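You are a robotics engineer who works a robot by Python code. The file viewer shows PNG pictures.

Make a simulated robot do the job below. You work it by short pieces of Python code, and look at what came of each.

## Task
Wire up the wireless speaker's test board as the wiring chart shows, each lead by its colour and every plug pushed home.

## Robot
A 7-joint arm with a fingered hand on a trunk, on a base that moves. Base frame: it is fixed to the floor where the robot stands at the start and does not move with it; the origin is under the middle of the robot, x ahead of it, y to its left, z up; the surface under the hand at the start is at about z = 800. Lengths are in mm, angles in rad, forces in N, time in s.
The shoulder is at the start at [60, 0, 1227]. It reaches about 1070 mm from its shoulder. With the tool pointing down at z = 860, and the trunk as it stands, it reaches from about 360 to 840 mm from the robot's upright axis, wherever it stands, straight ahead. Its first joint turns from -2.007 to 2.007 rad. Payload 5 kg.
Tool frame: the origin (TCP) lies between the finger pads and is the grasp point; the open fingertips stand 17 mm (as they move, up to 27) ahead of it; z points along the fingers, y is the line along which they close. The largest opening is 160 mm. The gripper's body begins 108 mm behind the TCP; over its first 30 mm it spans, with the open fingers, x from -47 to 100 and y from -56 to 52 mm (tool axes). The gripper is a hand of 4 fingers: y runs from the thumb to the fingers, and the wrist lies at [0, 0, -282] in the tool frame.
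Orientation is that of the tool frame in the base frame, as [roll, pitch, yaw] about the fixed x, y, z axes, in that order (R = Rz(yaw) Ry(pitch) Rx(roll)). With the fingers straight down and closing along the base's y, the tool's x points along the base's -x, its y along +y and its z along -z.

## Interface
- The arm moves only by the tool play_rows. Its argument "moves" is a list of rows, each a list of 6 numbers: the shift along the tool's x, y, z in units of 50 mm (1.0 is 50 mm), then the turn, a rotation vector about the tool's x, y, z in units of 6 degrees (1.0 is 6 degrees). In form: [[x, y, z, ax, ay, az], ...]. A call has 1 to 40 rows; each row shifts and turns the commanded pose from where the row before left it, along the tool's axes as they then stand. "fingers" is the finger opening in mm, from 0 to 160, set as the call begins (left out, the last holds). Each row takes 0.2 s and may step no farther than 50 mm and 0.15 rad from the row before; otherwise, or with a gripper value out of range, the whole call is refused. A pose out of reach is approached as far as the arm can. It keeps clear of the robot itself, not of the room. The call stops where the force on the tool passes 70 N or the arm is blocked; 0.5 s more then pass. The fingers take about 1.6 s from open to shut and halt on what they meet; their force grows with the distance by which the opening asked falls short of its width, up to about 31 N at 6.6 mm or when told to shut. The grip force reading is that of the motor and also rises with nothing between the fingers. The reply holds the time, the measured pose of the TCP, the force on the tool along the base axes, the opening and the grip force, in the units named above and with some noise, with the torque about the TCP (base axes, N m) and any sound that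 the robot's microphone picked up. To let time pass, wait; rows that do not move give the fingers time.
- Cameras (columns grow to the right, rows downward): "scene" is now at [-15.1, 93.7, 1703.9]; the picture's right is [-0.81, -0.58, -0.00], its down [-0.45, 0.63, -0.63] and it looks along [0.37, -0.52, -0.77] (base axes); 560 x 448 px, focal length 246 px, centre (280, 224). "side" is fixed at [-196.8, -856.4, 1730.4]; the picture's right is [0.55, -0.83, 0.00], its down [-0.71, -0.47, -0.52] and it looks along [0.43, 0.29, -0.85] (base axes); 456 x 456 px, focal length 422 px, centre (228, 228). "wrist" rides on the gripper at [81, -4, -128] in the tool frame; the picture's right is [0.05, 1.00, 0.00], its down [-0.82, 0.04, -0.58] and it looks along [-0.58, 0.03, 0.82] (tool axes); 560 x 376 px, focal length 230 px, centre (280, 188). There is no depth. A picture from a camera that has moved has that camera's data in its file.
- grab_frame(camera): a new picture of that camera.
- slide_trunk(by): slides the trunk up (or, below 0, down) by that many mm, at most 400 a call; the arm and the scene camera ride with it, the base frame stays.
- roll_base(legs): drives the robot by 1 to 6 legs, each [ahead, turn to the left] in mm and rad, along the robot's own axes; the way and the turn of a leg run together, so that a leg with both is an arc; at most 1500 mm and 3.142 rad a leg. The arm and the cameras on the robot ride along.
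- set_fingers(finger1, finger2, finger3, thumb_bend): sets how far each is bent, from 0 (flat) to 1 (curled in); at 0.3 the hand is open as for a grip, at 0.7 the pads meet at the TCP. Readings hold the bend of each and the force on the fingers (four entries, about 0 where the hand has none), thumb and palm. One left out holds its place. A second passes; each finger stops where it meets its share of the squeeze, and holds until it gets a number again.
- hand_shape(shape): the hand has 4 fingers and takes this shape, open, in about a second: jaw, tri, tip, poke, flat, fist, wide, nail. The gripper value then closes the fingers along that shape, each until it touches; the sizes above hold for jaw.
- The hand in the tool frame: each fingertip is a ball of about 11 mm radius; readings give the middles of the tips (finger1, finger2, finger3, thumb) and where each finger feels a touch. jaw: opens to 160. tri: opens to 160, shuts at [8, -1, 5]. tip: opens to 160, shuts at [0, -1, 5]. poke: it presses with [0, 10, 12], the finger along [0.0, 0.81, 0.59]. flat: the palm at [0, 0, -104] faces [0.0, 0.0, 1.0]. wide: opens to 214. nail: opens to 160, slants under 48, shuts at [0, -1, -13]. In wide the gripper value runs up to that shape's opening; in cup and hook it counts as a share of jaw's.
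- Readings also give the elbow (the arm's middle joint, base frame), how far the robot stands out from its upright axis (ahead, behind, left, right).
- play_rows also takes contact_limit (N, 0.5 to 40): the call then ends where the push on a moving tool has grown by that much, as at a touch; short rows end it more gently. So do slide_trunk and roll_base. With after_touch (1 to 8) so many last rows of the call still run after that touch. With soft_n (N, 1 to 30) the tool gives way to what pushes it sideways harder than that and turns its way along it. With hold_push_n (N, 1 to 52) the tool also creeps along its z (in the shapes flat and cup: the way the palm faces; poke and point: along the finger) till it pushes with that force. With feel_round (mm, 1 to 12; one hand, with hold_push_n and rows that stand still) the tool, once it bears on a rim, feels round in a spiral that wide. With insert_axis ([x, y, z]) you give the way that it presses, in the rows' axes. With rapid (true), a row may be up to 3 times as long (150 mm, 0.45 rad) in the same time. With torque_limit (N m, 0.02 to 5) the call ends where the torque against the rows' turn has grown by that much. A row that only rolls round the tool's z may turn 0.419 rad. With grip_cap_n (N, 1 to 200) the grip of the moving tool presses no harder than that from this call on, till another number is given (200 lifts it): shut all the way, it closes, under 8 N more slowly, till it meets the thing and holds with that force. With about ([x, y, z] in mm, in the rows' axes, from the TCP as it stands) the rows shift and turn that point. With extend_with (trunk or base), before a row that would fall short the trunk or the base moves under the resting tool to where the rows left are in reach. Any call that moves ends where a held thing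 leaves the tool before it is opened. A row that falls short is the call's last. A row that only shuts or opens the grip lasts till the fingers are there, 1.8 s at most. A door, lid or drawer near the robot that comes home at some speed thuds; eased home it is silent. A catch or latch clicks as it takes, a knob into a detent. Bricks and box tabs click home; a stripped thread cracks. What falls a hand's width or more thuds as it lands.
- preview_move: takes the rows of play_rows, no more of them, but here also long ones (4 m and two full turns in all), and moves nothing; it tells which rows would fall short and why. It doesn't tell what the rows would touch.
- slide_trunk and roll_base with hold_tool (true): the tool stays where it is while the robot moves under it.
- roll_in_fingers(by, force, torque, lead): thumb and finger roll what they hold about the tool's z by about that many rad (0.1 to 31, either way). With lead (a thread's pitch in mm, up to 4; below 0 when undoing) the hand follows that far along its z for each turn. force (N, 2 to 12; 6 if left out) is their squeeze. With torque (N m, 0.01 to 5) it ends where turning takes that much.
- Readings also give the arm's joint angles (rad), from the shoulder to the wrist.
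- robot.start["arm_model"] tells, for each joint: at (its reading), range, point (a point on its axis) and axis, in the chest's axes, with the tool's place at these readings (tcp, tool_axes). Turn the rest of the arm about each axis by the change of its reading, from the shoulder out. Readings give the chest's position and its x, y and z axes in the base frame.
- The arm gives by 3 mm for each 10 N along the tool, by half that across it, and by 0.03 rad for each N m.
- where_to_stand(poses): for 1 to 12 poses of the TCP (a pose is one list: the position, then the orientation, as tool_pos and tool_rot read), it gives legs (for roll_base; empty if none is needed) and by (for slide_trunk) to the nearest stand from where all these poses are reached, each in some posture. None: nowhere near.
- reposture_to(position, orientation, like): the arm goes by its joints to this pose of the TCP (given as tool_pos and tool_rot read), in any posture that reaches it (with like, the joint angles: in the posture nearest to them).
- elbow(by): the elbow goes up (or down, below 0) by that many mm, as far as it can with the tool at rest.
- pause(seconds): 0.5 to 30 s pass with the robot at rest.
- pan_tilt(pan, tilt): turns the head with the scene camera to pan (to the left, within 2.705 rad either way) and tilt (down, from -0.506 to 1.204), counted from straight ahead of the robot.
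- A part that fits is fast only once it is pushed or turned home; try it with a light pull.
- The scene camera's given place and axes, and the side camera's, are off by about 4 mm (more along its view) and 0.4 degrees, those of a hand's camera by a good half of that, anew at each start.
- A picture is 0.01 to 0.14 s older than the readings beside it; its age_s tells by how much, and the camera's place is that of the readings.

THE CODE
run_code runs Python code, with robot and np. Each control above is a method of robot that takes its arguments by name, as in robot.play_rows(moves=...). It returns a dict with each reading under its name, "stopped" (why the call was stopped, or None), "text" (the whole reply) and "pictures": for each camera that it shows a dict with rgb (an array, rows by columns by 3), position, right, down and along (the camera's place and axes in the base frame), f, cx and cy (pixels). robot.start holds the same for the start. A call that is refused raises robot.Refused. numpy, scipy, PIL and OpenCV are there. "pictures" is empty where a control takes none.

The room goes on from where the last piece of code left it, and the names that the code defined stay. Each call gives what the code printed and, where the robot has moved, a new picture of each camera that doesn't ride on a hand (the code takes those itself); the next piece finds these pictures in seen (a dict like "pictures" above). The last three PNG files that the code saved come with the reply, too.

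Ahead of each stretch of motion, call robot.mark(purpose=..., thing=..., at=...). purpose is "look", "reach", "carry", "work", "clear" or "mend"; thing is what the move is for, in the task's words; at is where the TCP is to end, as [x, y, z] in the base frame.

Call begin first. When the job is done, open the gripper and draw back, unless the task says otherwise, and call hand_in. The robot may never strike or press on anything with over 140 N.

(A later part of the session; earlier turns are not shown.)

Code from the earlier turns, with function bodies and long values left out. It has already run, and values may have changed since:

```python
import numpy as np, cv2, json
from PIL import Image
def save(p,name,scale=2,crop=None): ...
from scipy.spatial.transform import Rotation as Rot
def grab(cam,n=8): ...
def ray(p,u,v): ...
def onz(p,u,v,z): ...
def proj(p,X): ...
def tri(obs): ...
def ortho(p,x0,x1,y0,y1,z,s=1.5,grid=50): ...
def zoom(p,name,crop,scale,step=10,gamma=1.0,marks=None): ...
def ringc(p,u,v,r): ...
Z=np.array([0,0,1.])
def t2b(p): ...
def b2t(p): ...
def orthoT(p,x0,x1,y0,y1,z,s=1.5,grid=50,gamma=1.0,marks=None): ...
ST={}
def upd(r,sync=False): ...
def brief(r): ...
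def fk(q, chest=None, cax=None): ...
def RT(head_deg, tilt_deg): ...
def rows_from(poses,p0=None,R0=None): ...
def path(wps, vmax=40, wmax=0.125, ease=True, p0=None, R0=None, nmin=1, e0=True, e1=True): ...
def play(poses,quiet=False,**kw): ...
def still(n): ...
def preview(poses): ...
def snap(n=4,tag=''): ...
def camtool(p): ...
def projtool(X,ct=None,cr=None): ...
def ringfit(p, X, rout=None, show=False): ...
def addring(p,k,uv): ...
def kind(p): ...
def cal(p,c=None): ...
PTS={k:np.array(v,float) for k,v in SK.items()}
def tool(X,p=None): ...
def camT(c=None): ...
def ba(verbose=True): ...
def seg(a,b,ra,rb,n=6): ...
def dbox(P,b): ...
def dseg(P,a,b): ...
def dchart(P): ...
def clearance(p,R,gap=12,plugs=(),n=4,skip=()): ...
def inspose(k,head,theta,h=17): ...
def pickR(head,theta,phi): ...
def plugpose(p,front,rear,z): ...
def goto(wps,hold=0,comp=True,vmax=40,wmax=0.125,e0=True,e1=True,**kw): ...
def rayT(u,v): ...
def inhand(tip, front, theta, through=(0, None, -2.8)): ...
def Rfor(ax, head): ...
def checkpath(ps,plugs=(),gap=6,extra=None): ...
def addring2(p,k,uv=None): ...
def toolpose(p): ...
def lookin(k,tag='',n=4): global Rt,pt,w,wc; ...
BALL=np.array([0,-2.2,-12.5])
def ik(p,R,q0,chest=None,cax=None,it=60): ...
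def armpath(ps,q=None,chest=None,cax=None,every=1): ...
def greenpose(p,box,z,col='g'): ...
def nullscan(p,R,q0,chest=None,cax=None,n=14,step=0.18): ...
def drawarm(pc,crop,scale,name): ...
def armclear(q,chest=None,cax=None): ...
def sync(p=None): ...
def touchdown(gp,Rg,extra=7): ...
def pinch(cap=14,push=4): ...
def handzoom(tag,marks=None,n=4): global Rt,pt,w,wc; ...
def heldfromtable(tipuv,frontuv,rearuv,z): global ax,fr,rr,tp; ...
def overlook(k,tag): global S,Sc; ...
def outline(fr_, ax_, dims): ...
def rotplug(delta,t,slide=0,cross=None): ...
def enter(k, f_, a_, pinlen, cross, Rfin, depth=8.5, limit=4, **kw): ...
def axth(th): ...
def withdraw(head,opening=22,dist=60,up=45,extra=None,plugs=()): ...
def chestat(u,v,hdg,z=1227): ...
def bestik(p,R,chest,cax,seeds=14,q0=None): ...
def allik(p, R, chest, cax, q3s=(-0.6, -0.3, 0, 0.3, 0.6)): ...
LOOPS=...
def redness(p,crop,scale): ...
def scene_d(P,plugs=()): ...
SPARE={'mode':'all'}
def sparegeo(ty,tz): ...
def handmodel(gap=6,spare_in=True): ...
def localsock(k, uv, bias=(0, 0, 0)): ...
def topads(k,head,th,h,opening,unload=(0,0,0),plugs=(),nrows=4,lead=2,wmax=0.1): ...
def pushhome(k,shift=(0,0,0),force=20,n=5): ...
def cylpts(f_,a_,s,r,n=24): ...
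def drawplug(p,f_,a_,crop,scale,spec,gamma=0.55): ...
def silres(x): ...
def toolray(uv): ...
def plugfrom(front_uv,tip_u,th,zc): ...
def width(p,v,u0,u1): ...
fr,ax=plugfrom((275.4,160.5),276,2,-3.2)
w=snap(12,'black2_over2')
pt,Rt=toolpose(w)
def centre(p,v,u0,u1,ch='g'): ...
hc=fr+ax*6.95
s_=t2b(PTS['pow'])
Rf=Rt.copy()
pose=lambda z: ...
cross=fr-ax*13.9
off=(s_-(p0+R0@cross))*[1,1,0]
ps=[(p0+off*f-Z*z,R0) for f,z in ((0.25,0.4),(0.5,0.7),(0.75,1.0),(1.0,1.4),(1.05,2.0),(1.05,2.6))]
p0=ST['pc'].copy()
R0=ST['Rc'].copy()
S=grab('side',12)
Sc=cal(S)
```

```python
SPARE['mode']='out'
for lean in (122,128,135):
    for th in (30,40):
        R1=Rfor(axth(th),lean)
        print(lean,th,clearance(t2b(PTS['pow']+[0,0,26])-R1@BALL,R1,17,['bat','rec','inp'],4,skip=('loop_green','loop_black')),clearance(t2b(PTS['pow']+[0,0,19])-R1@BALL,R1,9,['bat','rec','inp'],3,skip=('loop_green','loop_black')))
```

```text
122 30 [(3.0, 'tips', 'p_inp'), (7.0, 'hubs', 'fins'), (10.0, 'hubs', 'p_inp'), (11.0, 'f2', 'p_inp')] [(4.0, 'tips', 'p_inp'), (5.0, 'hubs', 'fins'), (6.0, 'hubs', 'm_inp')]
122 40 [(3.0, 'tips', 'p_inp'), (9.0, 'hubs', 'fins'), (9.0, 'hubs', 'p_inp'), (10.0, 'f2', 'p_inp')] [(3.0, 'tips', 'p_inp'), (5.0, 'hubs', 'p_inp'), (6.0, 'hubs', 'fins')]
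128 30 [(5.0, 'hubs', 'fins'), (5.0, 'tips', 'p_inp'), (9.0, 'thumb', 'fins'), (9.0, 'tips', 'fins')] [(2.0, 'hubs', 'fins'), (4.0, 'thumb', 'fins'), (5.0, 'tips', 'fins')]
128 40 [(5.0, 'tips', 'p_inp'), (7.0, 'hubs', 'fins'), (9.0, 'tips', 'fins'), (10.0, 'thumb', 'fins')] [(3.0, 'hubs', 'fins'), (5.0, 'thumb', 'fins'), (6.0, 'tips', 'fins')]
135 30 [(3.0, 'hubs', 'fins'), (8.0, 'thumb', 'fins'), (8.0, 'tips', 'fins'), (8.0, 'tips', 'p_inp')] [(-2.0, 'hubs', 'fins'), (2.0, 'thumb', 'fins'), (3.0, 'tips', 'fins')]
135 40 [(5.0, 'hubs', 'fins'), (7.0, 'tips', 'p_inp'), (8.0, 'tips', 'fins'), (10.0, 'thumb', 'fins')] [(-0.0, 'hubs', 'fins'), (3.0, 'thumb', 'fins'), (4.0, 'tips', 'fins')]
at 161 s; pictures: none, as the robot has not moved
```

```python
r=topads('pow',124,33,27.5,17,unload=(0.3,-0.6,-1.5),plugs=['bat','rec','inp'])
lookin('pow','black2_pads',n=8);print('ball',b2t(pt+Rt@BALL).round(1))
S=grab('side',12);Sc=cal(S);zoom(S,'s.png',(215,195,300,280),10,gamma=0.65,marks=proj(Sc,np.array([s_+Z*z for z in (0,32,42)])))
```

```text
clear: [(3.0, 'hubs', 'm_inp'), (3.0, 'hubs', 'm_inp'), (4.0, 'hubs', 'm_inp'), (6.0, 'hubs', 'm_inp'), (7.0, 'hubs', 'fins'), (6.0, 'tips', 'p_inp'), (5.0, 'tips', 'p_inp'), (4.0, 'tips', 'p_inp')]
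t 162.6 stop: None | tcp(T) [-135.  -723.5  875.9] F(T) [-1.2  0.3  0.3] M(T) [-0.02 -0.02  0.05] gap 16.9 gf 0.0 ff [0.0, 0.0, 0.0, 0.0, 0.0, 0.1]
   cmd-meas [ 0.9 -2.  -1.4] [0.18 0.06 0.31] q [0.394, 1.11, -0.469, 1.82, 1.452, 1.532, 1.553] elbow(T) [ -66. -480. 1367.] chest [85.9, -45.0, 1226.1]
   tips [[30.0, 124.6, -14.5], [-0.3, 18.5, -10.6], [-30.6, 123.3, -13.5], [-0.3, -20.9, -13.6]]
   >> joints allow a turn about the tool's z of: [1.396, -4.538]
tip if unslipped [-143.7 -712.7  857.2] front [-140.9 -716.9  865.6] socket [-141.7 -718.   853.8]
ball [-141.2 -716.2  882.5]
at 163 s; pictures: scene, side, a.png, s.png
```

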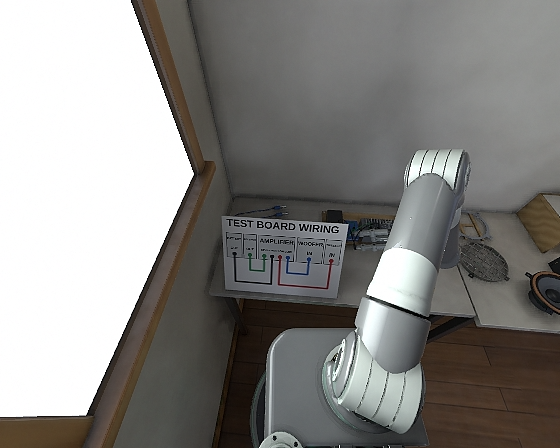

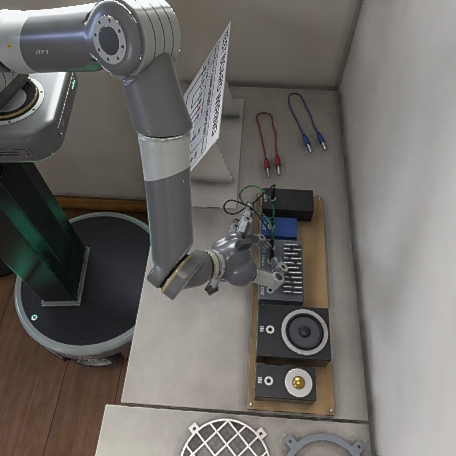

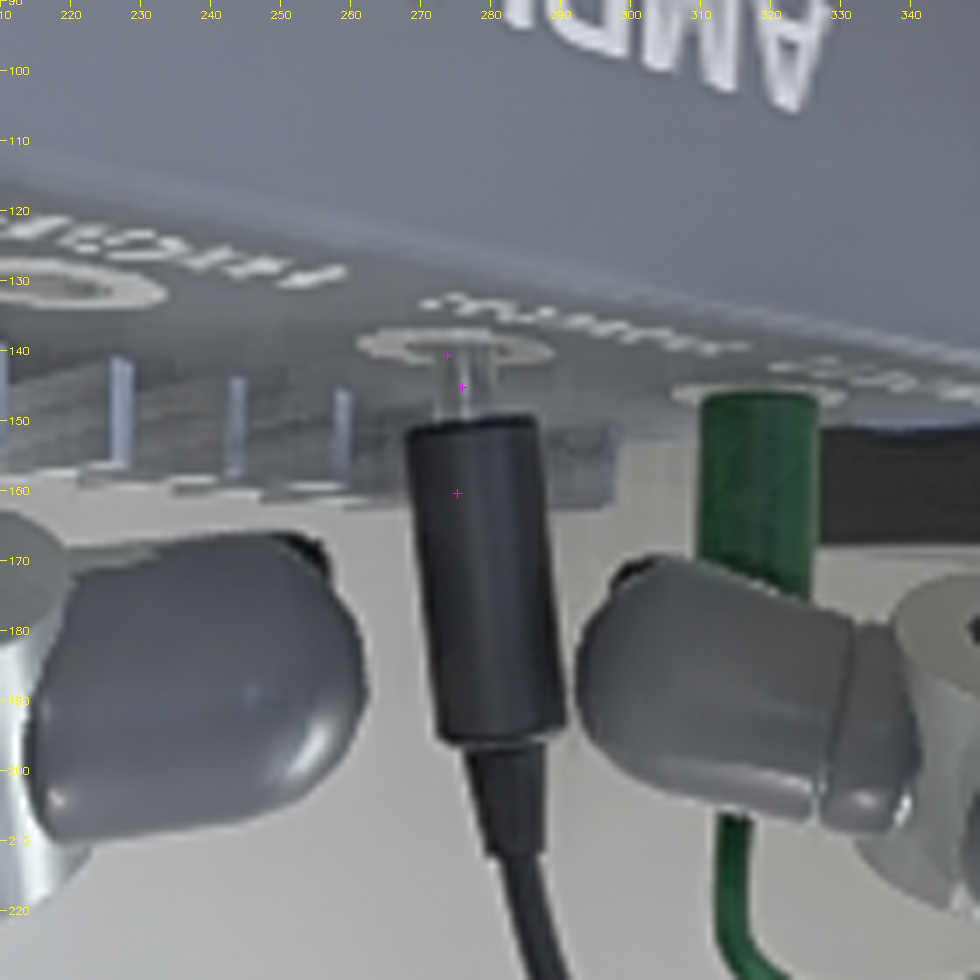

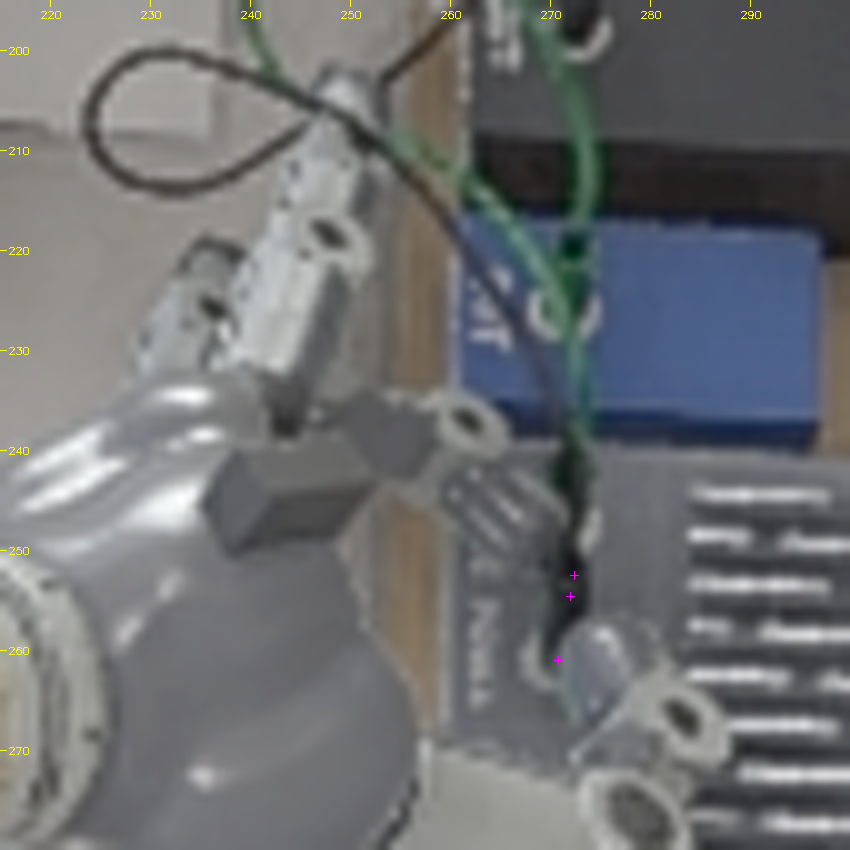

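```python
sync(w)
r=pushhome('pow',(0.6,-2.6,-1.8))
```

```text
t 165.2 stop: None | tcp(T) [-133.4 -727.   873.8] F(T) [ 0.3 -0.4  0.1] M(T) [-0.05 -0.03  0.02] gap 6.6 gf 20.1 ff [0.0, 23.9, 0.1, 0.0, 24.8, 0.0]
   cmd-meas [0.4 0.7 0.2] [0.09 0.07 0.05] q [0.391, 1.117, -0.466, 1.812, 1.457, 1.531, 1.557] elbow(T) [ -66. -481. 1363.] chest [86.1, -45.0, 1226.1]
   tips [[29.8, 111.2, -4.7], [0.4, 11.4, -14.3], [-30.0, 111.7, -3.8], [-0.1, -15.0, -16.0]]
   >> mean force: [0.23, 0.26, -0.12]
   >> touch: [-, [1.8, 5.6, -16.2], -, [0.7, -5.9, -15.8]]
   >> joints allow a turn about the tool's z of: [1.396, -4.538]
t 166.4 stop: None | tcp(T) [-133.5 -727.8  865.5] F(T) [ 1.3 -0.8 13.2] M(T) [ 0.18  0.1  -0.01] gap 6.7 gf 31.5 ff [0.1, 27.0, 0.1, 0.0, 28.0, 0.1]
   cmd-meas [0. 0. 0.] [ 0.17  0.06 -0.02] q [0.396, 1.136, -0.461, 1.796, 1.47, 1.529, 1.552] elbow(T) [ -67. -485. 1357.] chest [86.6, -43.8, 1225.8]
   tips [[30.0, 94.5, 5.0], [0.4, 11.4, -14.3], [-29.5, 95.9, 3.9], [-0.1, -15.0, -16.0]]
   >> mean force: [1.54, 0.45, 9.61]
   >> touch: [-, [1.7, 5.8, -16.2], -, [0.6, -5.4, -17.3]]
   >> joints allow a turn about the tool's z of: [1.396, -4.538]
   >> heard: snap
tip if unslipped [-143.4 -717.2  847.7] front [-140.6 -721.3  856. ] socket [-141.7 -718.   853.8]
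ball [-140.9 -720.7  873. ]
at 166 s; pictures: scene, side, a.png
```

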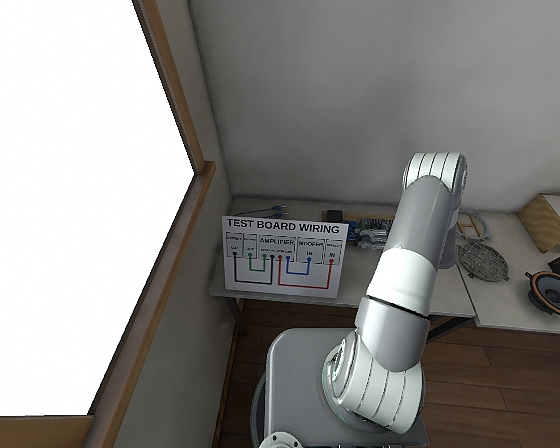

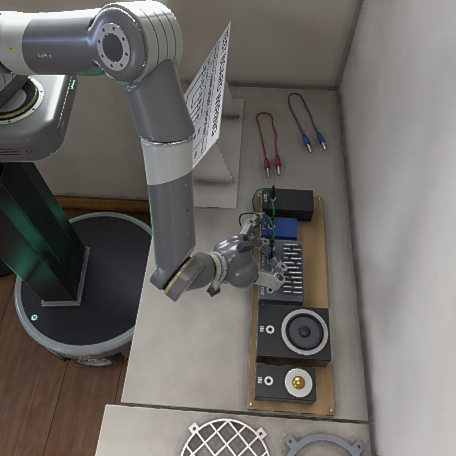

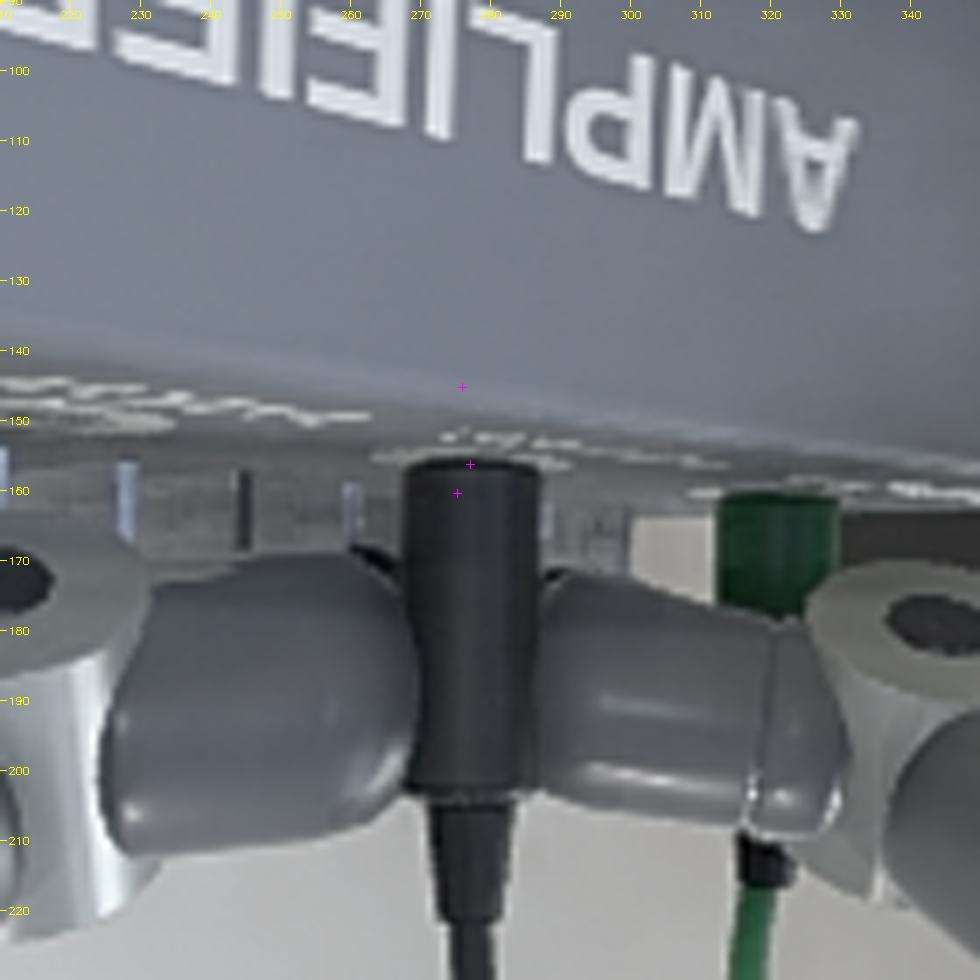

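```python
S=grab('side',24);Sc=cal(S);zoom(S,'s.png',(215,175,325,295),8,gamma=0.65)
Image.fromarray(orthoT(Sc,100,530,-900,-620,807,s=3,gamma=0.75,grid=20)).save('o.png')
w=snap(6,'pow_home');wc=cal(w);save(w,'w.png',2)
```

```text
at 167 s; pictures: s.png, o.png, w.png
```

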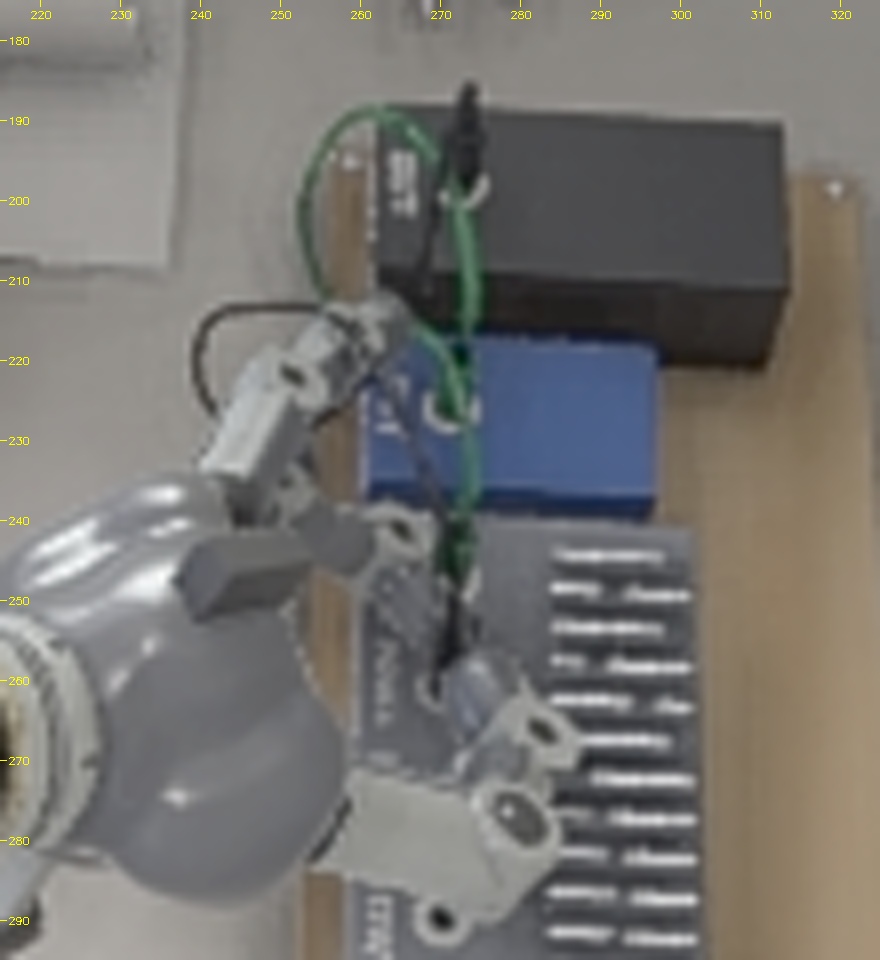

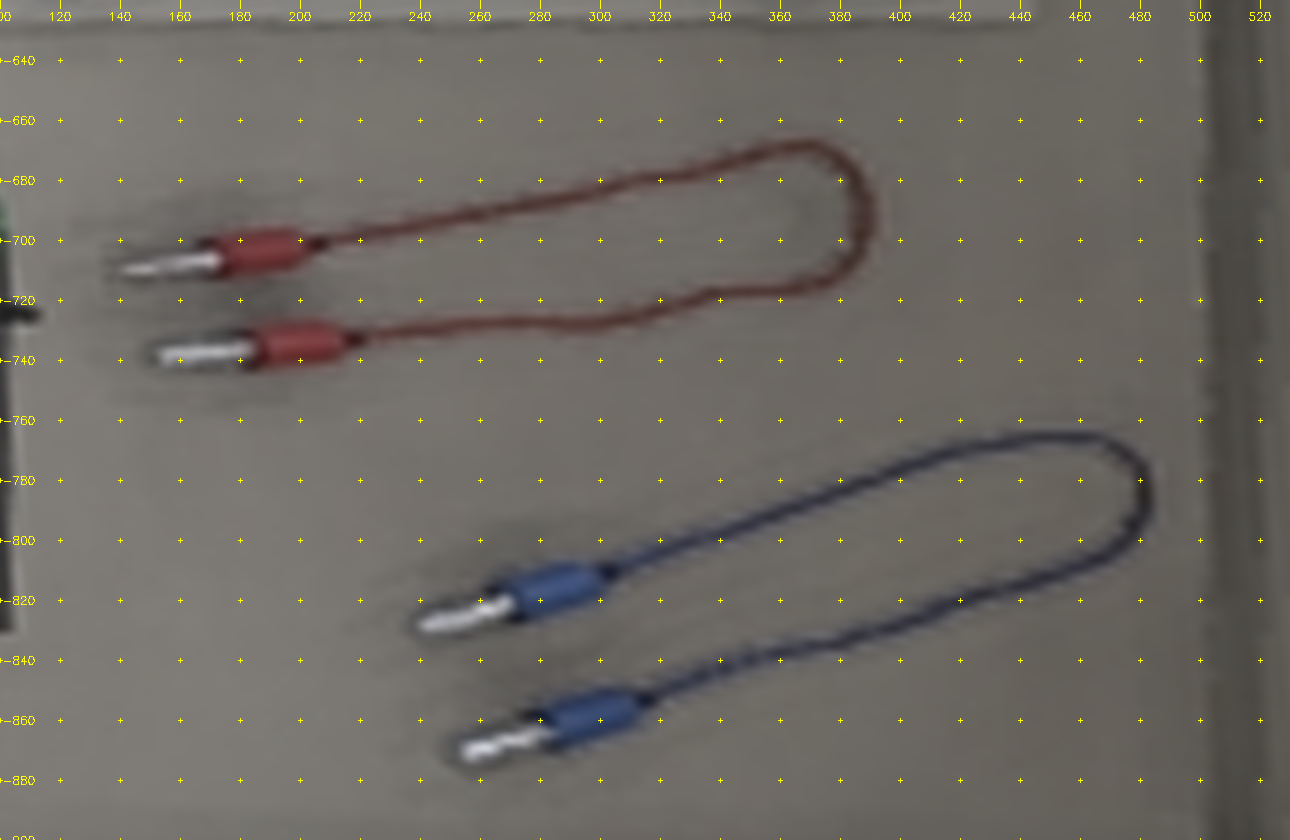

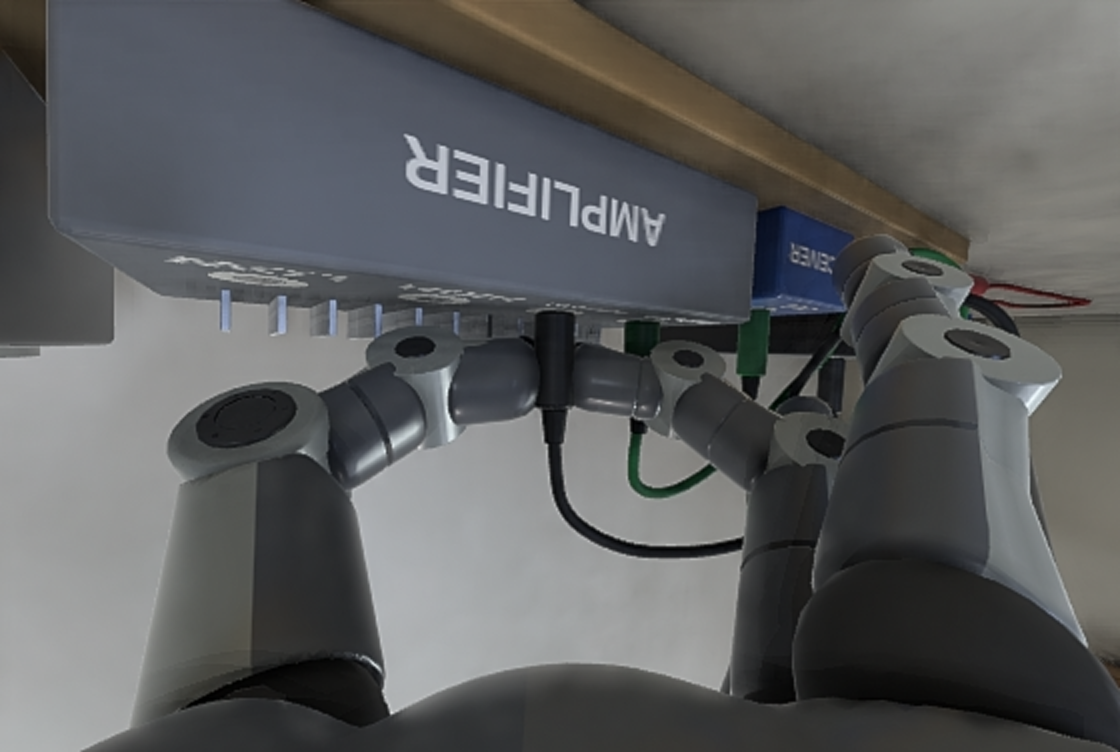

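```python
TIPB=np.array([0,-1,5.])
q0=np.array([0.2,1.0,-0.3,1.6,0.5,1.0,2.0])
def tipclear(p,R,gap,plugs=()):
    return clearance(p,R,gap,plugs,3,skip=('table',))
for nm,c,hd in (('red2',[205,-734.5,810.5],184),('red1',[194,-703,810.5],187),('blue1',[291,-815,810.5],196)):
  for th in (0,10,15,20,25):
    R=pickR(hd,th,2);p=t2b(c)-R@TIPB
    out=[]
    for q3 in (-0.9,-0.6,-0.3,0,0.3):
        q=q0.copy();q[2]=q3
        for it in range(60):
            t,Rc,pts,axs=fk(q);e=np.r_[(p-t)/300,Rot.from_matrix(R@Rc.T).as_rotvec()]
            if np.linalg.norm(e)<1e-4: break
            J=np.r_[np.cross(axs,t-pts).T/300,axs.T];J[:,2]=0
            dq=J.T@np.linalg.solve(J@J.T+1e-4*np.eye(6),e);dq*=min(1,0.3/np.abs(dq).max());q=q+dq
        out.append((q3,round(q[4],2),round(q[5],2),round(q[6],2),armclear(q)[0][0][0]))
    print(nm,th,[tuple(float(x) for x in o) for o in out],tipclear(p,R,20)[0])
print([ (j['range']) for j in robot.start['arm_model']['joints']] if 'joints' in robot.start['arm_model'] else robot.start['arm_model'])
```

```text
red2 0 [(-0.9, 0.81, 1.17, 2.33, 71.0), (-0.6, 0.54, 0.96, 2.55, 86.0), (-0.3, 0.2, 0.83, 2.81, 94.0), (0.0, -0.19, 0.79, 3.1, 97.0), (0.3, -0.62, 0.83, 3.36, 98.0)] (38.0, 'spare', 'chart')
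red2 10 [(-0.9, 0.63, 1.12, 2.56, 62.0), (-0.6, 0.31, 0.95, 2.81, 78.0), (-0.3, -0.07, 0.87, 3.08, 86.0), (0.0, -0.47, 0.88, 3.33, 91.0), (0.3, -0.86, 0.96, 3.53, 93.0)] (42.0, 'spare', 'chart')
red2 15 [(-0.9, 0.53, 1.12, 2.66, 55.0), (-0.6, 0.19, 0.97, 2.92, 71.0), (-0.3, -0.19, 0.91, 3.19, 81.0), (0.0, -0.59, 0.94, 3.42, 86.0), (0.3, -0.96, 1.05, 3.59, 88.0)] (44.0, 'spare', 'chart')
red2 20 [(-0.9, 0.43, 1.13, 2.77, 46.0), (-0.6, 0.07, 1.0, 3.03, 63.0), (-0.3, -0.31, 0.97, 3.28, 74.0), (0.0, -0.69, 1.02, 3.48, 80.0), (0.3, -1.06, 1.14, 3.63, 82.0)] (47.0, 'spare', 'chart')
red2 25 [(-0.9, 0.32, 1.16, 2.86, 36.0), (-0.6, -0.04, 1.05, 3.11, 54.0), (-0.3, -0.42, 1.04, 3.35, 65.0), (0.0, -0.79, 1.11, 3.53, 72.0), (0.3, -1.15, 1.23, 3.65, 75.0)] (49.0, 'spare', 'chart')
red1 0 [(-0.9, 0.87, 1.12, 2.22, 57.0), (-0.6, 0.6, 0.89, 2.45, 68.0), (-0.3, 0.25, 0.74, 2.74, 70.0), (0.0, -0.17, 0.7, 3.07, 70.0), (0.3, -0.62, 0.74, 3.36, 70.0)] (21.0, 'spare', 'chart')
red1 10 [(-0.9, 0.7, 1.04, 2.46, 47.0), (-0.6, 0.37, 0.84, 2.74, 59.0), (-0.3, -0.04, 0.76, 3.05, 63.0), (0.0, -0.47, 0.77, 3.35, 63.0), (0.3, -0.88, 0.87, 3.58, 63.0)] (25.0, 'spare', 'chart')
red1 15 [(-0.9, 0.61, 1.02, 2.58, 40.0), (-0.6, 0.24, 0.85, 2.87, 52.0), (-0.3, -0.18, 0.79, 3.19, 58.0), (0.0, -0.6, 0.83, 3.46, 58.0), (0.3, -0.99, 0.95, 3.65, 58.0)] (27.0, 'spare', 'chart')
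red1 20 [(-0.9, 0.5, 1.02, 2.69, 31.0), (-0.6, 0.12, 0.88, 3.0, 44.0), (-0.3, -0.31, 0.84, 3.3, 52.0), (0.0, -0.71, 0.9, 3.54, 54.0), (0.3, -1.09, 1.04, 3.7, 54.0)] (29.0, 'spare', 'chart')
red1 25 [(-0.9, 0.4, 1.03, 2.8, 21.0), (-0.6, -0.0, 0.92, 3.11, 35.0), (-0.3, -0.42, 0.91, 3.39, 43.0), (0.0, -0.81, 0.99, 3.6, 48.0), (0.3, -1.18, 1.13, 3.73, 50.0)] (32.0, 'spare', 'chart')
blue1 0 [(-0.9, 0.63, 1.38, 2.41, 38.0), (-0.6, 0.35, 1.25, 2.56, 38.0), (-0.3, 0.03, 1.17, 2.72, 38.0), (0.0, -0.31, 1.14, 2.88, 38.0), (0.3, -0.66, 1.17, 3.03, 38.0)] (26.0, 'thumb', 'wallB')
blue1 10 [(-0.9, 0.46, 1.34, 2.58, 52.0), (-0.6, 0.15, 1.24, 2.74, 52.0), (-0.3, -0.18, 1.19, 2.9, 52.0), (0.0, -0.53, 1.19, 3.04, 52.0), (0.3, -0.88, 1.25, 3.16, 52.0)] (30.0, 'thumb', 'wallB')
blue1 15 [(-0.9, 0.36, 1.34, 2.67, 59.0), (-0.6, 0.05, 1.25, 2.82, 59.0), (-0.3, -0.29, 1.22, 2.97, 59.0), (0.0, -0.63, 1.24, 3.1, 59.0), (0.3, -0.99, 1.3, 3.21, 59.0)] (31.0, 'thumb', 'wallB')
blue1 20 [(-0.9, 0.26, 1.36, 2.75, 50.0), (-0.6, -0.06, 1.29, 2.89, 66.0), (-0.3, -0.39, 1.27, 3.03, 66.0), (0.0, -0.74, 1.3, 3.15, 66.0), (0.3, -1.09, 1.37, 3.24, 66.0)] (33.0, 'thumb', 'wallB')
blue1 25 [(-0.9, 0.16, 1.39, 2.82, 38.0), (-0.6, -0.16, 1.34, 2.95, 56.0), (-0.3, -0.5, 1.33, 3.08, 57.0), (0.0, -0.85, 1.37, 3.18, 57.0), (0.3, -1.19, 1.45, 3.25, 57.0)] (34.0, 'thumb', 'wallB')
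{'at': [1.14092, 0.31102, -0.58451, 1.97955, -0.07191, 1.06622, 2.58937], 'range': [[-1.95477, 1.95477], [-0.31416, 2.70526], [-2.56563, 2.56563], [0.03491, 2.56563], [-2.86234, 2.86234], [-2.86234, 2.86234], [-3.00197, 3.00197]], 'point': [[60.0, 0.1, -99.9], [60.0, 0.1, 0.1], [74.8, -32.2, 110.6], [102.6, -145.1, 358.3], [78.5, -266.1, 311.8], [23.1, -470.0, 148.1], [23.1, -470.0, 78.1]], 'axis': [[0.0, -0.0001, -1.0], [0.909, 0.4168, 0.0], [0.1275, -0.278, 0.9521], [0.977, -0.1299, -0.1688], [-0.2073, -0.7628, -0.6125], [0.7371, -0.4544, -0.5002], [-0.0001, -0.0002, -1.0]], 'slides': [False, False, False, False, False, False, False], 'tcp': [23.0, -470.1, -133.6], 'tool_axes': [[-1.0, 0.0, 0.0001], [0.0, 1.0, -0.0002], [-0.0001, -0.0002, -1.0]]}
at 167 s; pictures: none, as the robot has not moved
```

```python
LOOPS['black']=[(32,-717,890),(32,-714,925),(10,-680,925),(-20,-640,890),(-30,-610,880),(10,-610,900),(-30,-660,930),(-90,-700,945),(-135,-718,930),(-142,-718,890)]
sync();p0=ST['pc'].copy();R0=ST['Rc'].copy()
hv=lambda h:t2b([np.cos(np.radians(h)),np.sin(np.radians(h)),0])
ps=[(p0+Z*0.5,R0),(p0+Z*1.0,R0),(p0+Z*3+hv(124)*3,R0),(p0+Z*8+hv(126)*16,R0)]
Rg=pickR(183,13,2);cg=t2b([206,-734.5,810.5]);hover=cg-Rg@TIPB+Z*115
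wp=[(p0+Z*22+hv(150)*50,R0),(t2b([-205,-700,945]),RT(140,-42)),(t2b([-150,-755,1035]),RT(162,-18)),(t2b([20,-765,1050]),RT(175,-2)),(t2b([165,-750,1000]),RT(181,9)),(hover,Rg)]
ps+=path(wp,p0=ps[-1][0],R0=R0,e0=False,wmax=0.14);print(len(ps))
SPARE['mode']='out';checkpath(ps,['bat','rec','inp'],22);armpath(ps,every=3);preview(ps)
```

```text
24
clear: [(-0.0, 'hubs', 'fins'), (0.0, 'hubs', 'fins'), (3.0, 'hubs', 'fins'), (9.0, 'spare', 'loop_black'), (24.0, 'hubs', 'm_woo'), (39.0, 'hubs', 'm_woo'), (57.0, 'hubs', 'm_woo'), (65.0, 'tips', 'loop_black'), (70.0, 'tips', 'loop_black'), (76.0, 'tips', 'loop_black'), (89.0, 'tips', 'loop_black'), (97.0, 'thumb', 'wallB'), (87.0, 'thumb', 'wallB'), (77.0, 'spare', 'chart'), (56.0, 'spare', 'chart'), (48.0, 'spare', 'chart'), (46.0, 'spare', 'chart'), (41.0, 'spare', 'chart'), (41.0, 'spare', 'chart'), (44.0, 'spare', 'chart'), (49.0, 'spare', 'chart'), (57.0, 'spare', 'chart'), (58.0, 'spare', 'chart'), (58.0, 'spare', 'chart')]
arm: [(123, 'm_woo', np.float64(0.0)), (136, 'm_woo', np.float64(0.0)), (191, 'm_woo', np.float64(0.0)), (214, 'wallB', np.float64(0.0)), (120, 'wallB', np.float64(0.0)), (99, 'wallB', np.float64(0.0)), (104, 'wallB', np.float64(0.0)), (117, 'wallB', np.float64(0.0))] 
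 q end [-0.82  1.12 -0.94  1.45  0.37  1.24  2.63] elbow [ 324. -386. 1372.] wrist [ 271. -740. 1205.]
every row is in reach
fingertips at the last pose, as now bent (base frame): [[462.0, -473.0, 929.0], [535.0, -526.0, 938.0], [511.0, -441.0, 917.0], [550.0, -548.0, 939.0]]
at 167 s; pictures: scene, side
```

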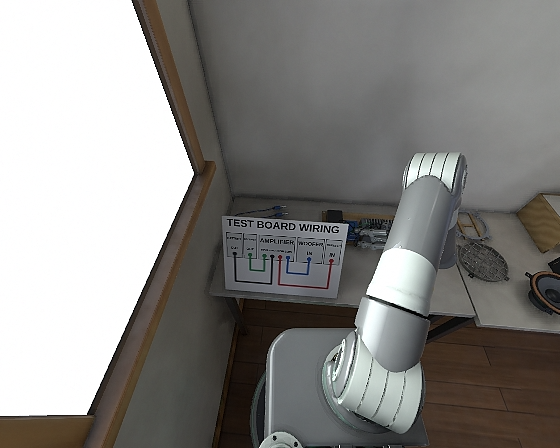

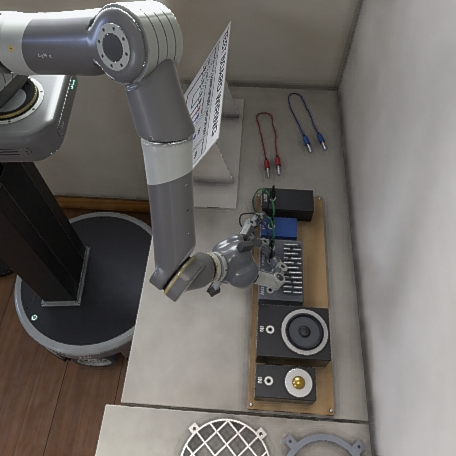

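```python
ST['pc']=p0-Z*2.0;PS=ps
robot.mark(purpose='clear',thing='black plug in POWER',at=[float(v) for v in ps[7][0]])
r=play(ps[:8],fingers=17)
S=grab('side',8);Sc=cal(S);zoom(S,'s.png',(205,175,325,305),7,gamma=0.65)
w=snap(4,'pow_back');wc=cal(w);save(w,'w.png',2)
```

```text
t 168.6 stop: None | tcp(T) [-204.2 -699.1  941.7] F(T) [-0.6  0.6 -0.2] M(T) [ 0.02 -0.01  0.  ] gap 17.2 gf 0.1 ff [0.1, 0.0, 0.0, 0.0, 0.0, 0.0]
   cmd-meas [-0.8 -0.9  3.2] [-0.13 -0.4  -0.06] q [0.387, 1.016, -0.646, 1.597, 0.939, 1.569, 1.775] elbow(T) [ -66. -463. 1401.] chest [86.2, -45.2, 1226.1]
   tips [[30.5, 125.0, -15.3], [0.2, 19.4, -10.5], [-30.1, 123.6, -12.7], [-0.2, -21.3, -14.7]]
   >> joints allow a turn about the tool's z of: [1.396, -6.283]
at 169 s; pictures: scene, side, s.png, w.png
```

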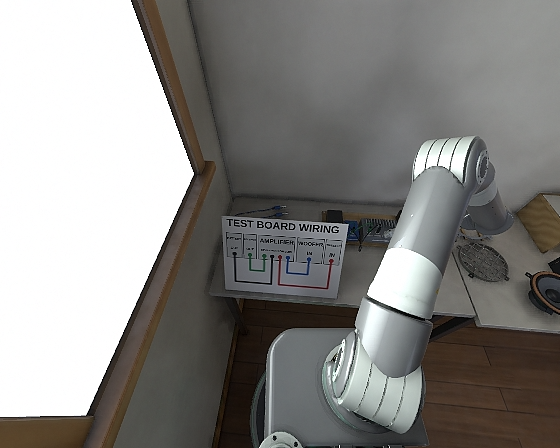

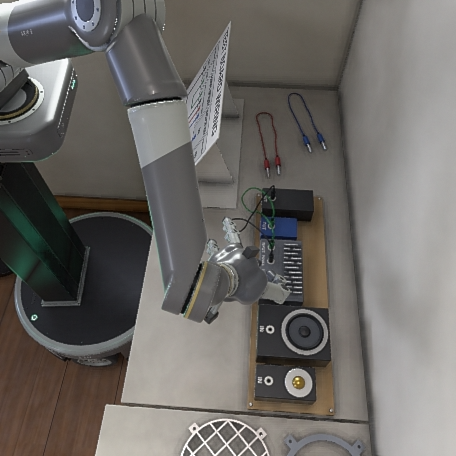

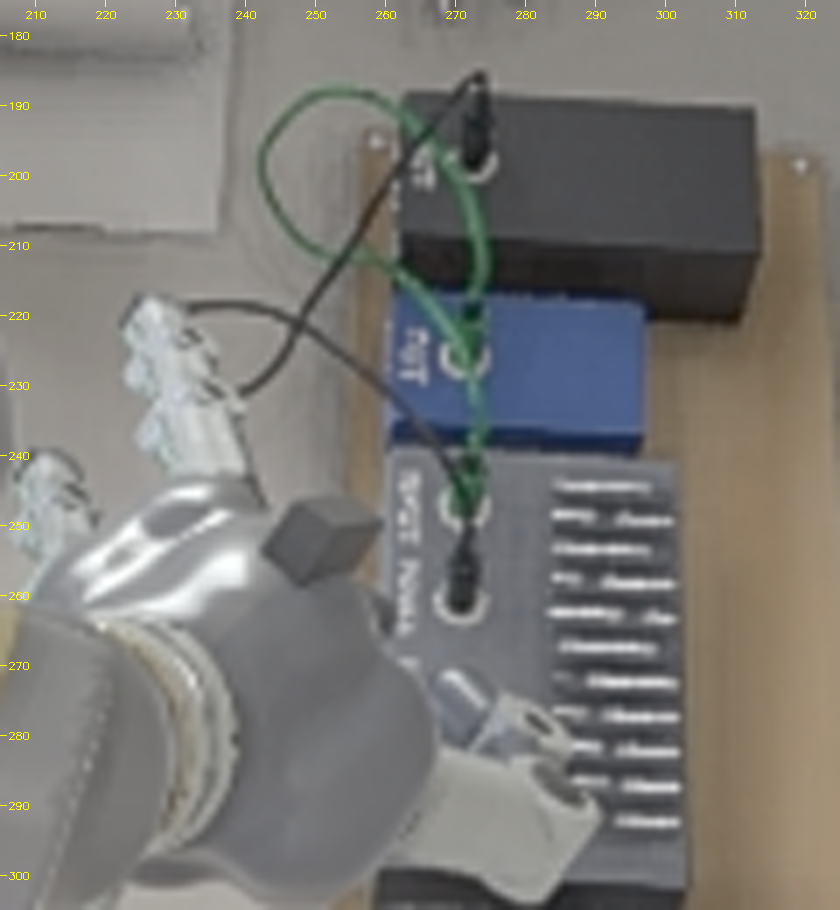

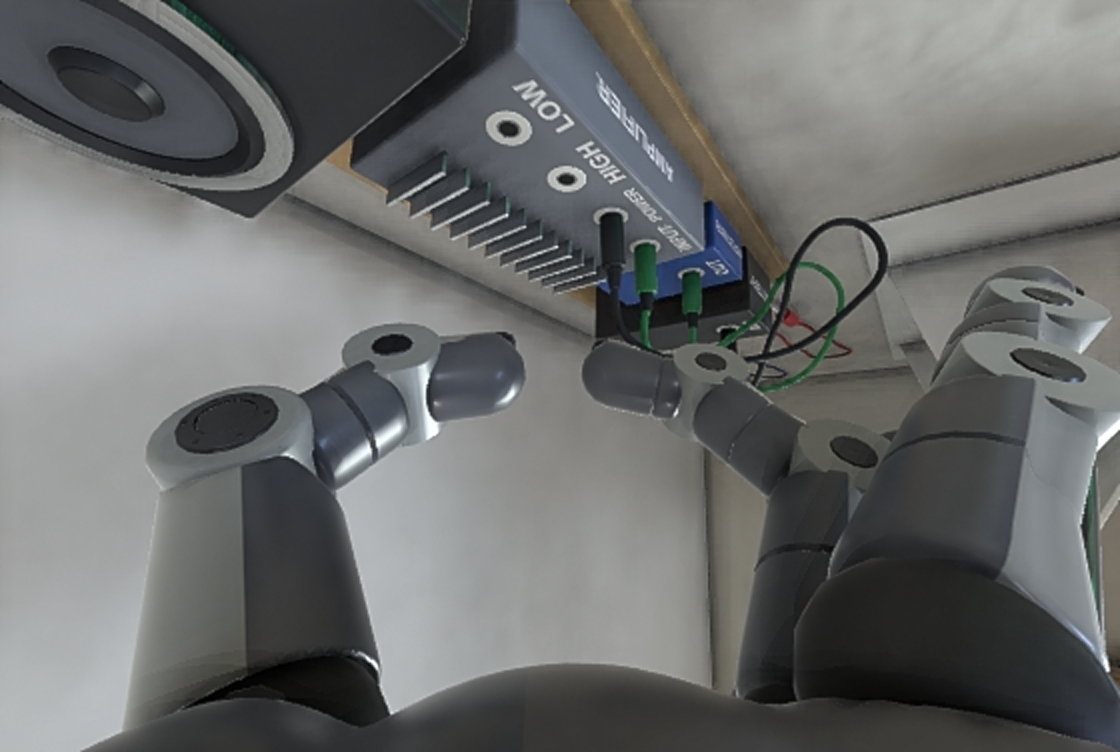

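```python
robot.mark(purpose='reach',thing='red plug',at=[float(v) for v in cg-Rg@TIPB])
r=upd(robot.hand_shape(shape='tip'));print(r['fingertips'])
ps=path([PS[9],(t2b([-150,-755,1035]),RT(162,-18)),(t2b([20,-765,1050]),RT(175,-2)),(t2b([165,-750,1000]),RT(181,9)),(hover,Rg)][1:],wmax=0.14)
checkpath(ps,['bat','rec','inp','pow'],22)
r=play(ps,fingers=21)
w=snap(8,'red_hover');wc=cal(w);pt,Rt=toolpose(w);save(w,'w.png',2)
handzoom('red_hover',n=8)
```

```text
[[30.5, 125.0, -15.3], [-0.3, 89.1, 6.6], [-30.1, 123.6, -12.7], [0.1, -87.3, 6.5]]
clear: [(65.0, 'tips', 'loop_black'), (70.0, 'tips', 'loop_black'), (81.0, 'tips', 'loop_black'), (93.0, 'tips', 'loop_black'), (96.0, 'thumb', 'wallB'), (87.0, 'thumb', 'wallB'), (77.0, 'spare', 'chart'), (56.0, 'spare', 'chart'), (48.0, 'spare', 'chart'), (46.0, 'spare', 'chart'), (41.0, 'spare', 'chart'), (41.0, 'spare', 'chart'), (44.0, 'spare', 'chart'), (49.0, 'spare', 'chart'), (57.0, 'spare', 'chart'), (58.0, 'spare', 'chart'), (58.0, 'spare', 'chart')]
t 173.6 stop: None | tcp(T) [ 206.4 -731.4  925.6] F(T) [-0.  -0.2  0.1] M(T) [-0.04  0.01  0.01] gap 22.1 gf 0.0 ff [0.1, 0.1, 0.1, 0.0, 0.0, 0.1]
   cmd-meas [ 0.6 -2.2  4.8] [-0.09 -0.13  0.18] q [-0.834, 1.14, -0.958, 1.459, 0.396, 1.244, 2.618] elbow(T) [ 326. -383. 1366.] chest [86.5, -44.9, 1226.2]
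   tips [[30.5, 125.0, -15.3], [0.5, 21.6, 6.4], [-30.1, 123.6, -12.7], [-0.1, -23.1, 4.5]]
   >> joints allow a turn about the tool's z of: [1.047, -6.283]
at 174 s; pictures: scene, side, w.png, a.png
```

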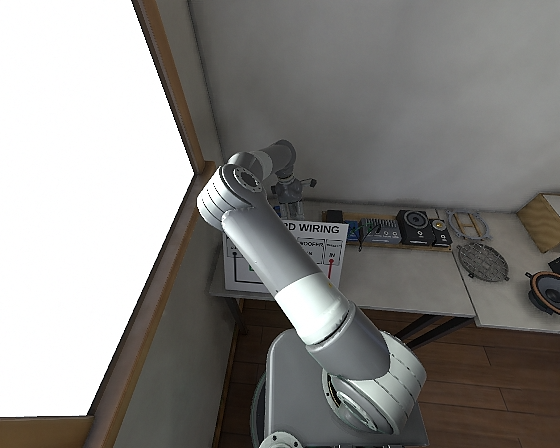

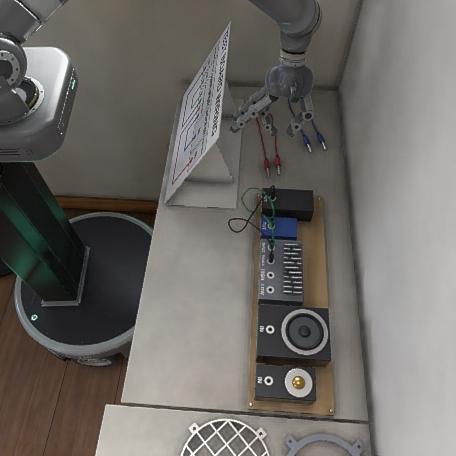

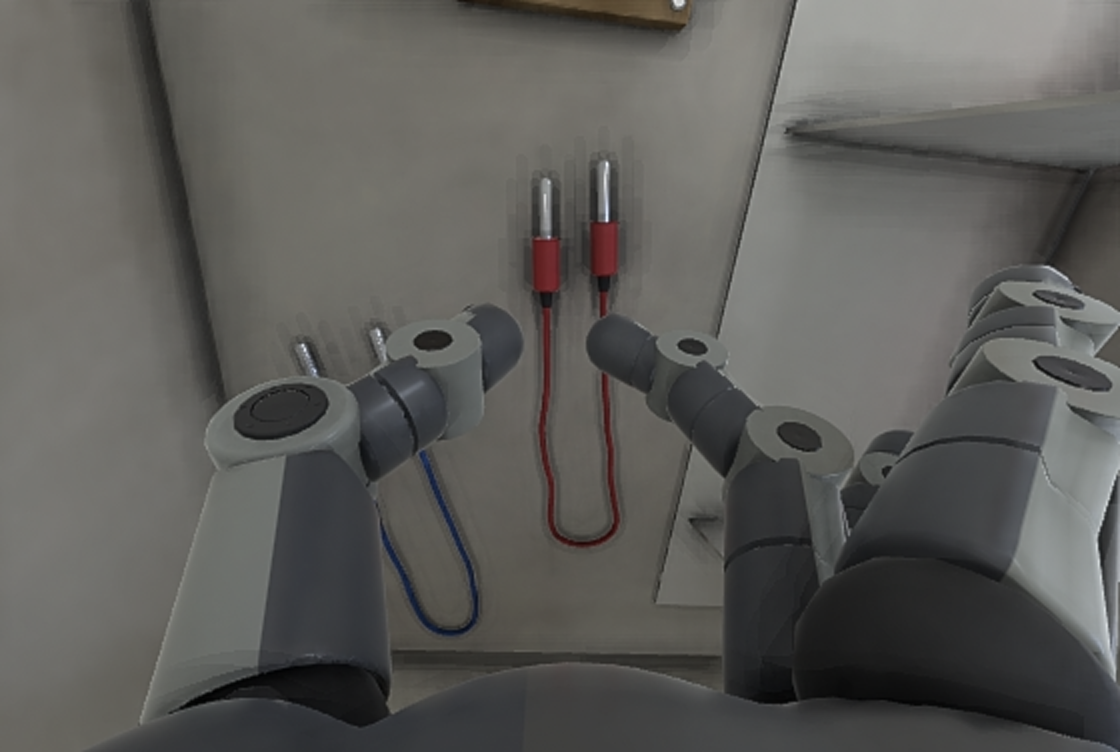

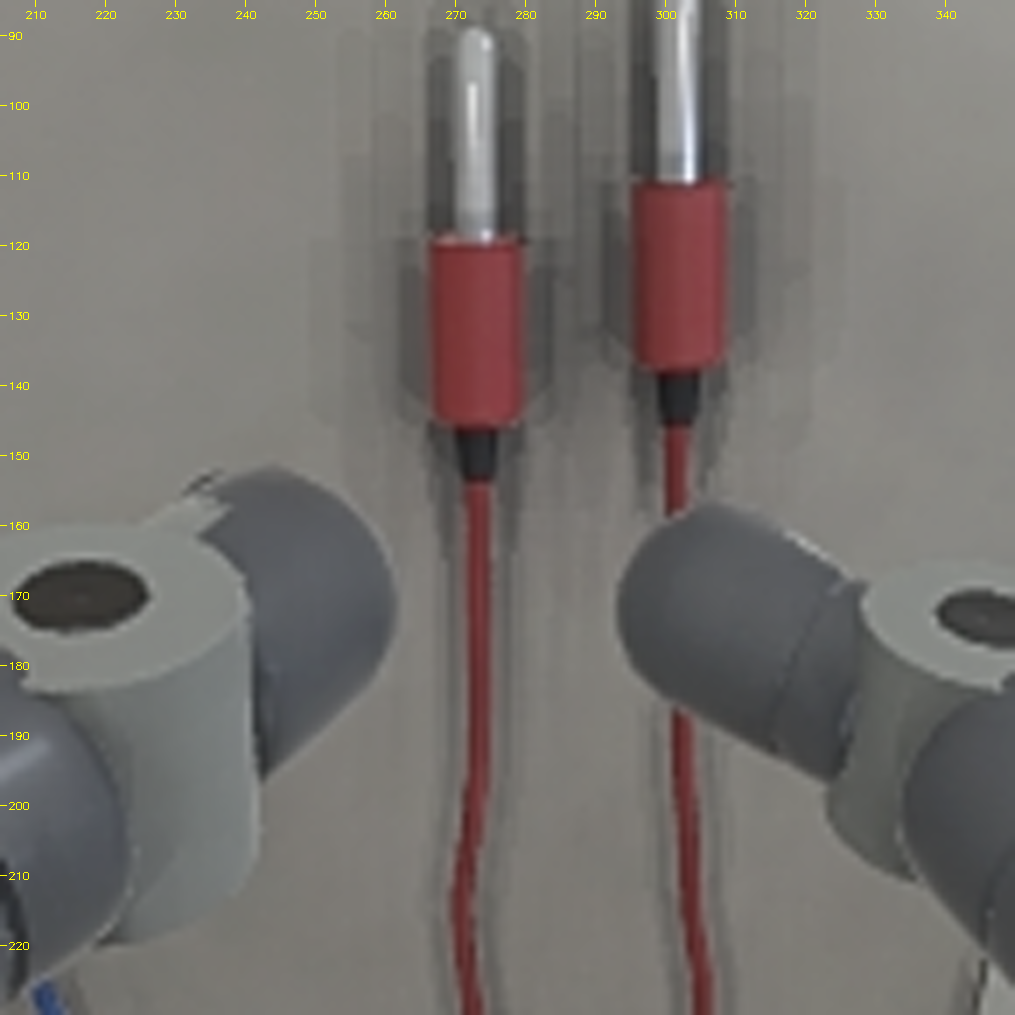

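```python
a,d,L,hd=plugpose(wc,(273.0,119.0),(273.1,145.8),807);print('plug2',b2t(a).round(1),L.round(1),hd.round(1),'tip',b2t(onz(wc,273,88.7,807)).round(1),'dia',np.linalg.norm(onz(wc,266.3,125,807)-onz(wc,279.8,125,807)).round(1))
a1,d1,L1,hd1=plugpose(wc,(302.2,110.8),(302.0,137.6),807);print('plug1',b2t(a1).round(1),L1.round(1),hd1.round(1),'rear',b2t(a1-d1*L1).round(1),'relief end',b2t(onz(wc,301.8,145.5,807)).round(1))
def onx(uv,x):
    o,d_=toolray(uv);return o+d_*(x-o[0])/d_[0]
for xf in (10,12,14,16,18,20):
    n1=onx((342,179.3),xf);t1=onx((346,173),xf);n2=onx((205,173),xf);t2=onx((216.5,170),xf)
    print(xf,'f2 nail',n1[1:].round(1),np.linalg.norm(n1[1:]-[11,-12.2]).round(1),'tip',t1[1:].round(1),np.linalg.norm(t1[1:]-[21.6,5.8]).round(1),'| thumb nail',n2[1:].round(1),np.linalg.norm(n2[1:]-[-16,-13.7]).round(1),'tip',t2[1:].round(1),np.linalg.norm(t2[1:]-[-23.1,4.5]).round(1),'knuckles',onx((400,218),xf+2)[1:].round(0),onx((140.5,206),xf+4)[1:].round(0))
print(projtool(np.array([[0,21.6,5.8],[0,-23.1,4.5]]),*camT()))
```

```text
plug2 [ 181.8 -735.7  807. ] 29.0 -174.8 tip [ 152.  -738.3  807. ] dia 14.7
plug1 [ 170.5 -705.4  807. ] 28.4 -172.7 rear [ 198.6 -701.7  807. ] relief end [ 207.4 -700.7  807. ]
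10 f2 nail [ 36.2 -14.6] 25.3 tip [40.3 -7.5] 22.9 | thumb nail [-41.7 -13.8] 25.7 tip [-36.1 -10. ] 19.5 knuckles [ 55. -48.] [-60. -49.]
12 f2 nail [ 35.1 -17.8] 24.7 tip [ 39.  -10.8] 24.1 | thumb nail [-40.6 -16.9] 24.8 tip [-35.2 -13.3] 21.5 knuckles [ 53. -51.] [-58. -51.]
14 f2 nail [ 33.9 -20.9] 24.5 tip [ 37.8 -14.1] 25.7 | thumb nail [-39.5 -20.1] 24.4 tip [-34.2 -16.6] 23.9 knuckles [ 51. -53.] [-56. -53.]
16 f2 nail [ 32.8 -24.1] 24.8 tip [ 36.5 -17.5] 27.7 | thumb nail [-38.5 -23.3] 24.4 tip [-33.3 -19.9] 26.4 knuckles [ 49. -55.] [-54. -55.]
18 f2 nail [ 31.6 -27.2] 25.5 tip [ 35.3 -20.8] 29.9 | thumb nail [-37.4 -26.4] 24.9 tip [-32.4 -23.1] 29.2 knuckles [ 48. -57.] [-53. -58.]
20 f2 nail [ 30.5 -30.4] 26.6 tip [ 34.  -24.2] 32.5 | thumb nail [-36.3 -29.6] 25.8 tip [-31.5 -26.4] 32.0 knuckles [ 46. -60.] [-51. -60.]
[[310.32725269 174.22501775]
 [242.92558829 172.53116837]]
at 174 s; pictures: none, as the robot has not moved
```

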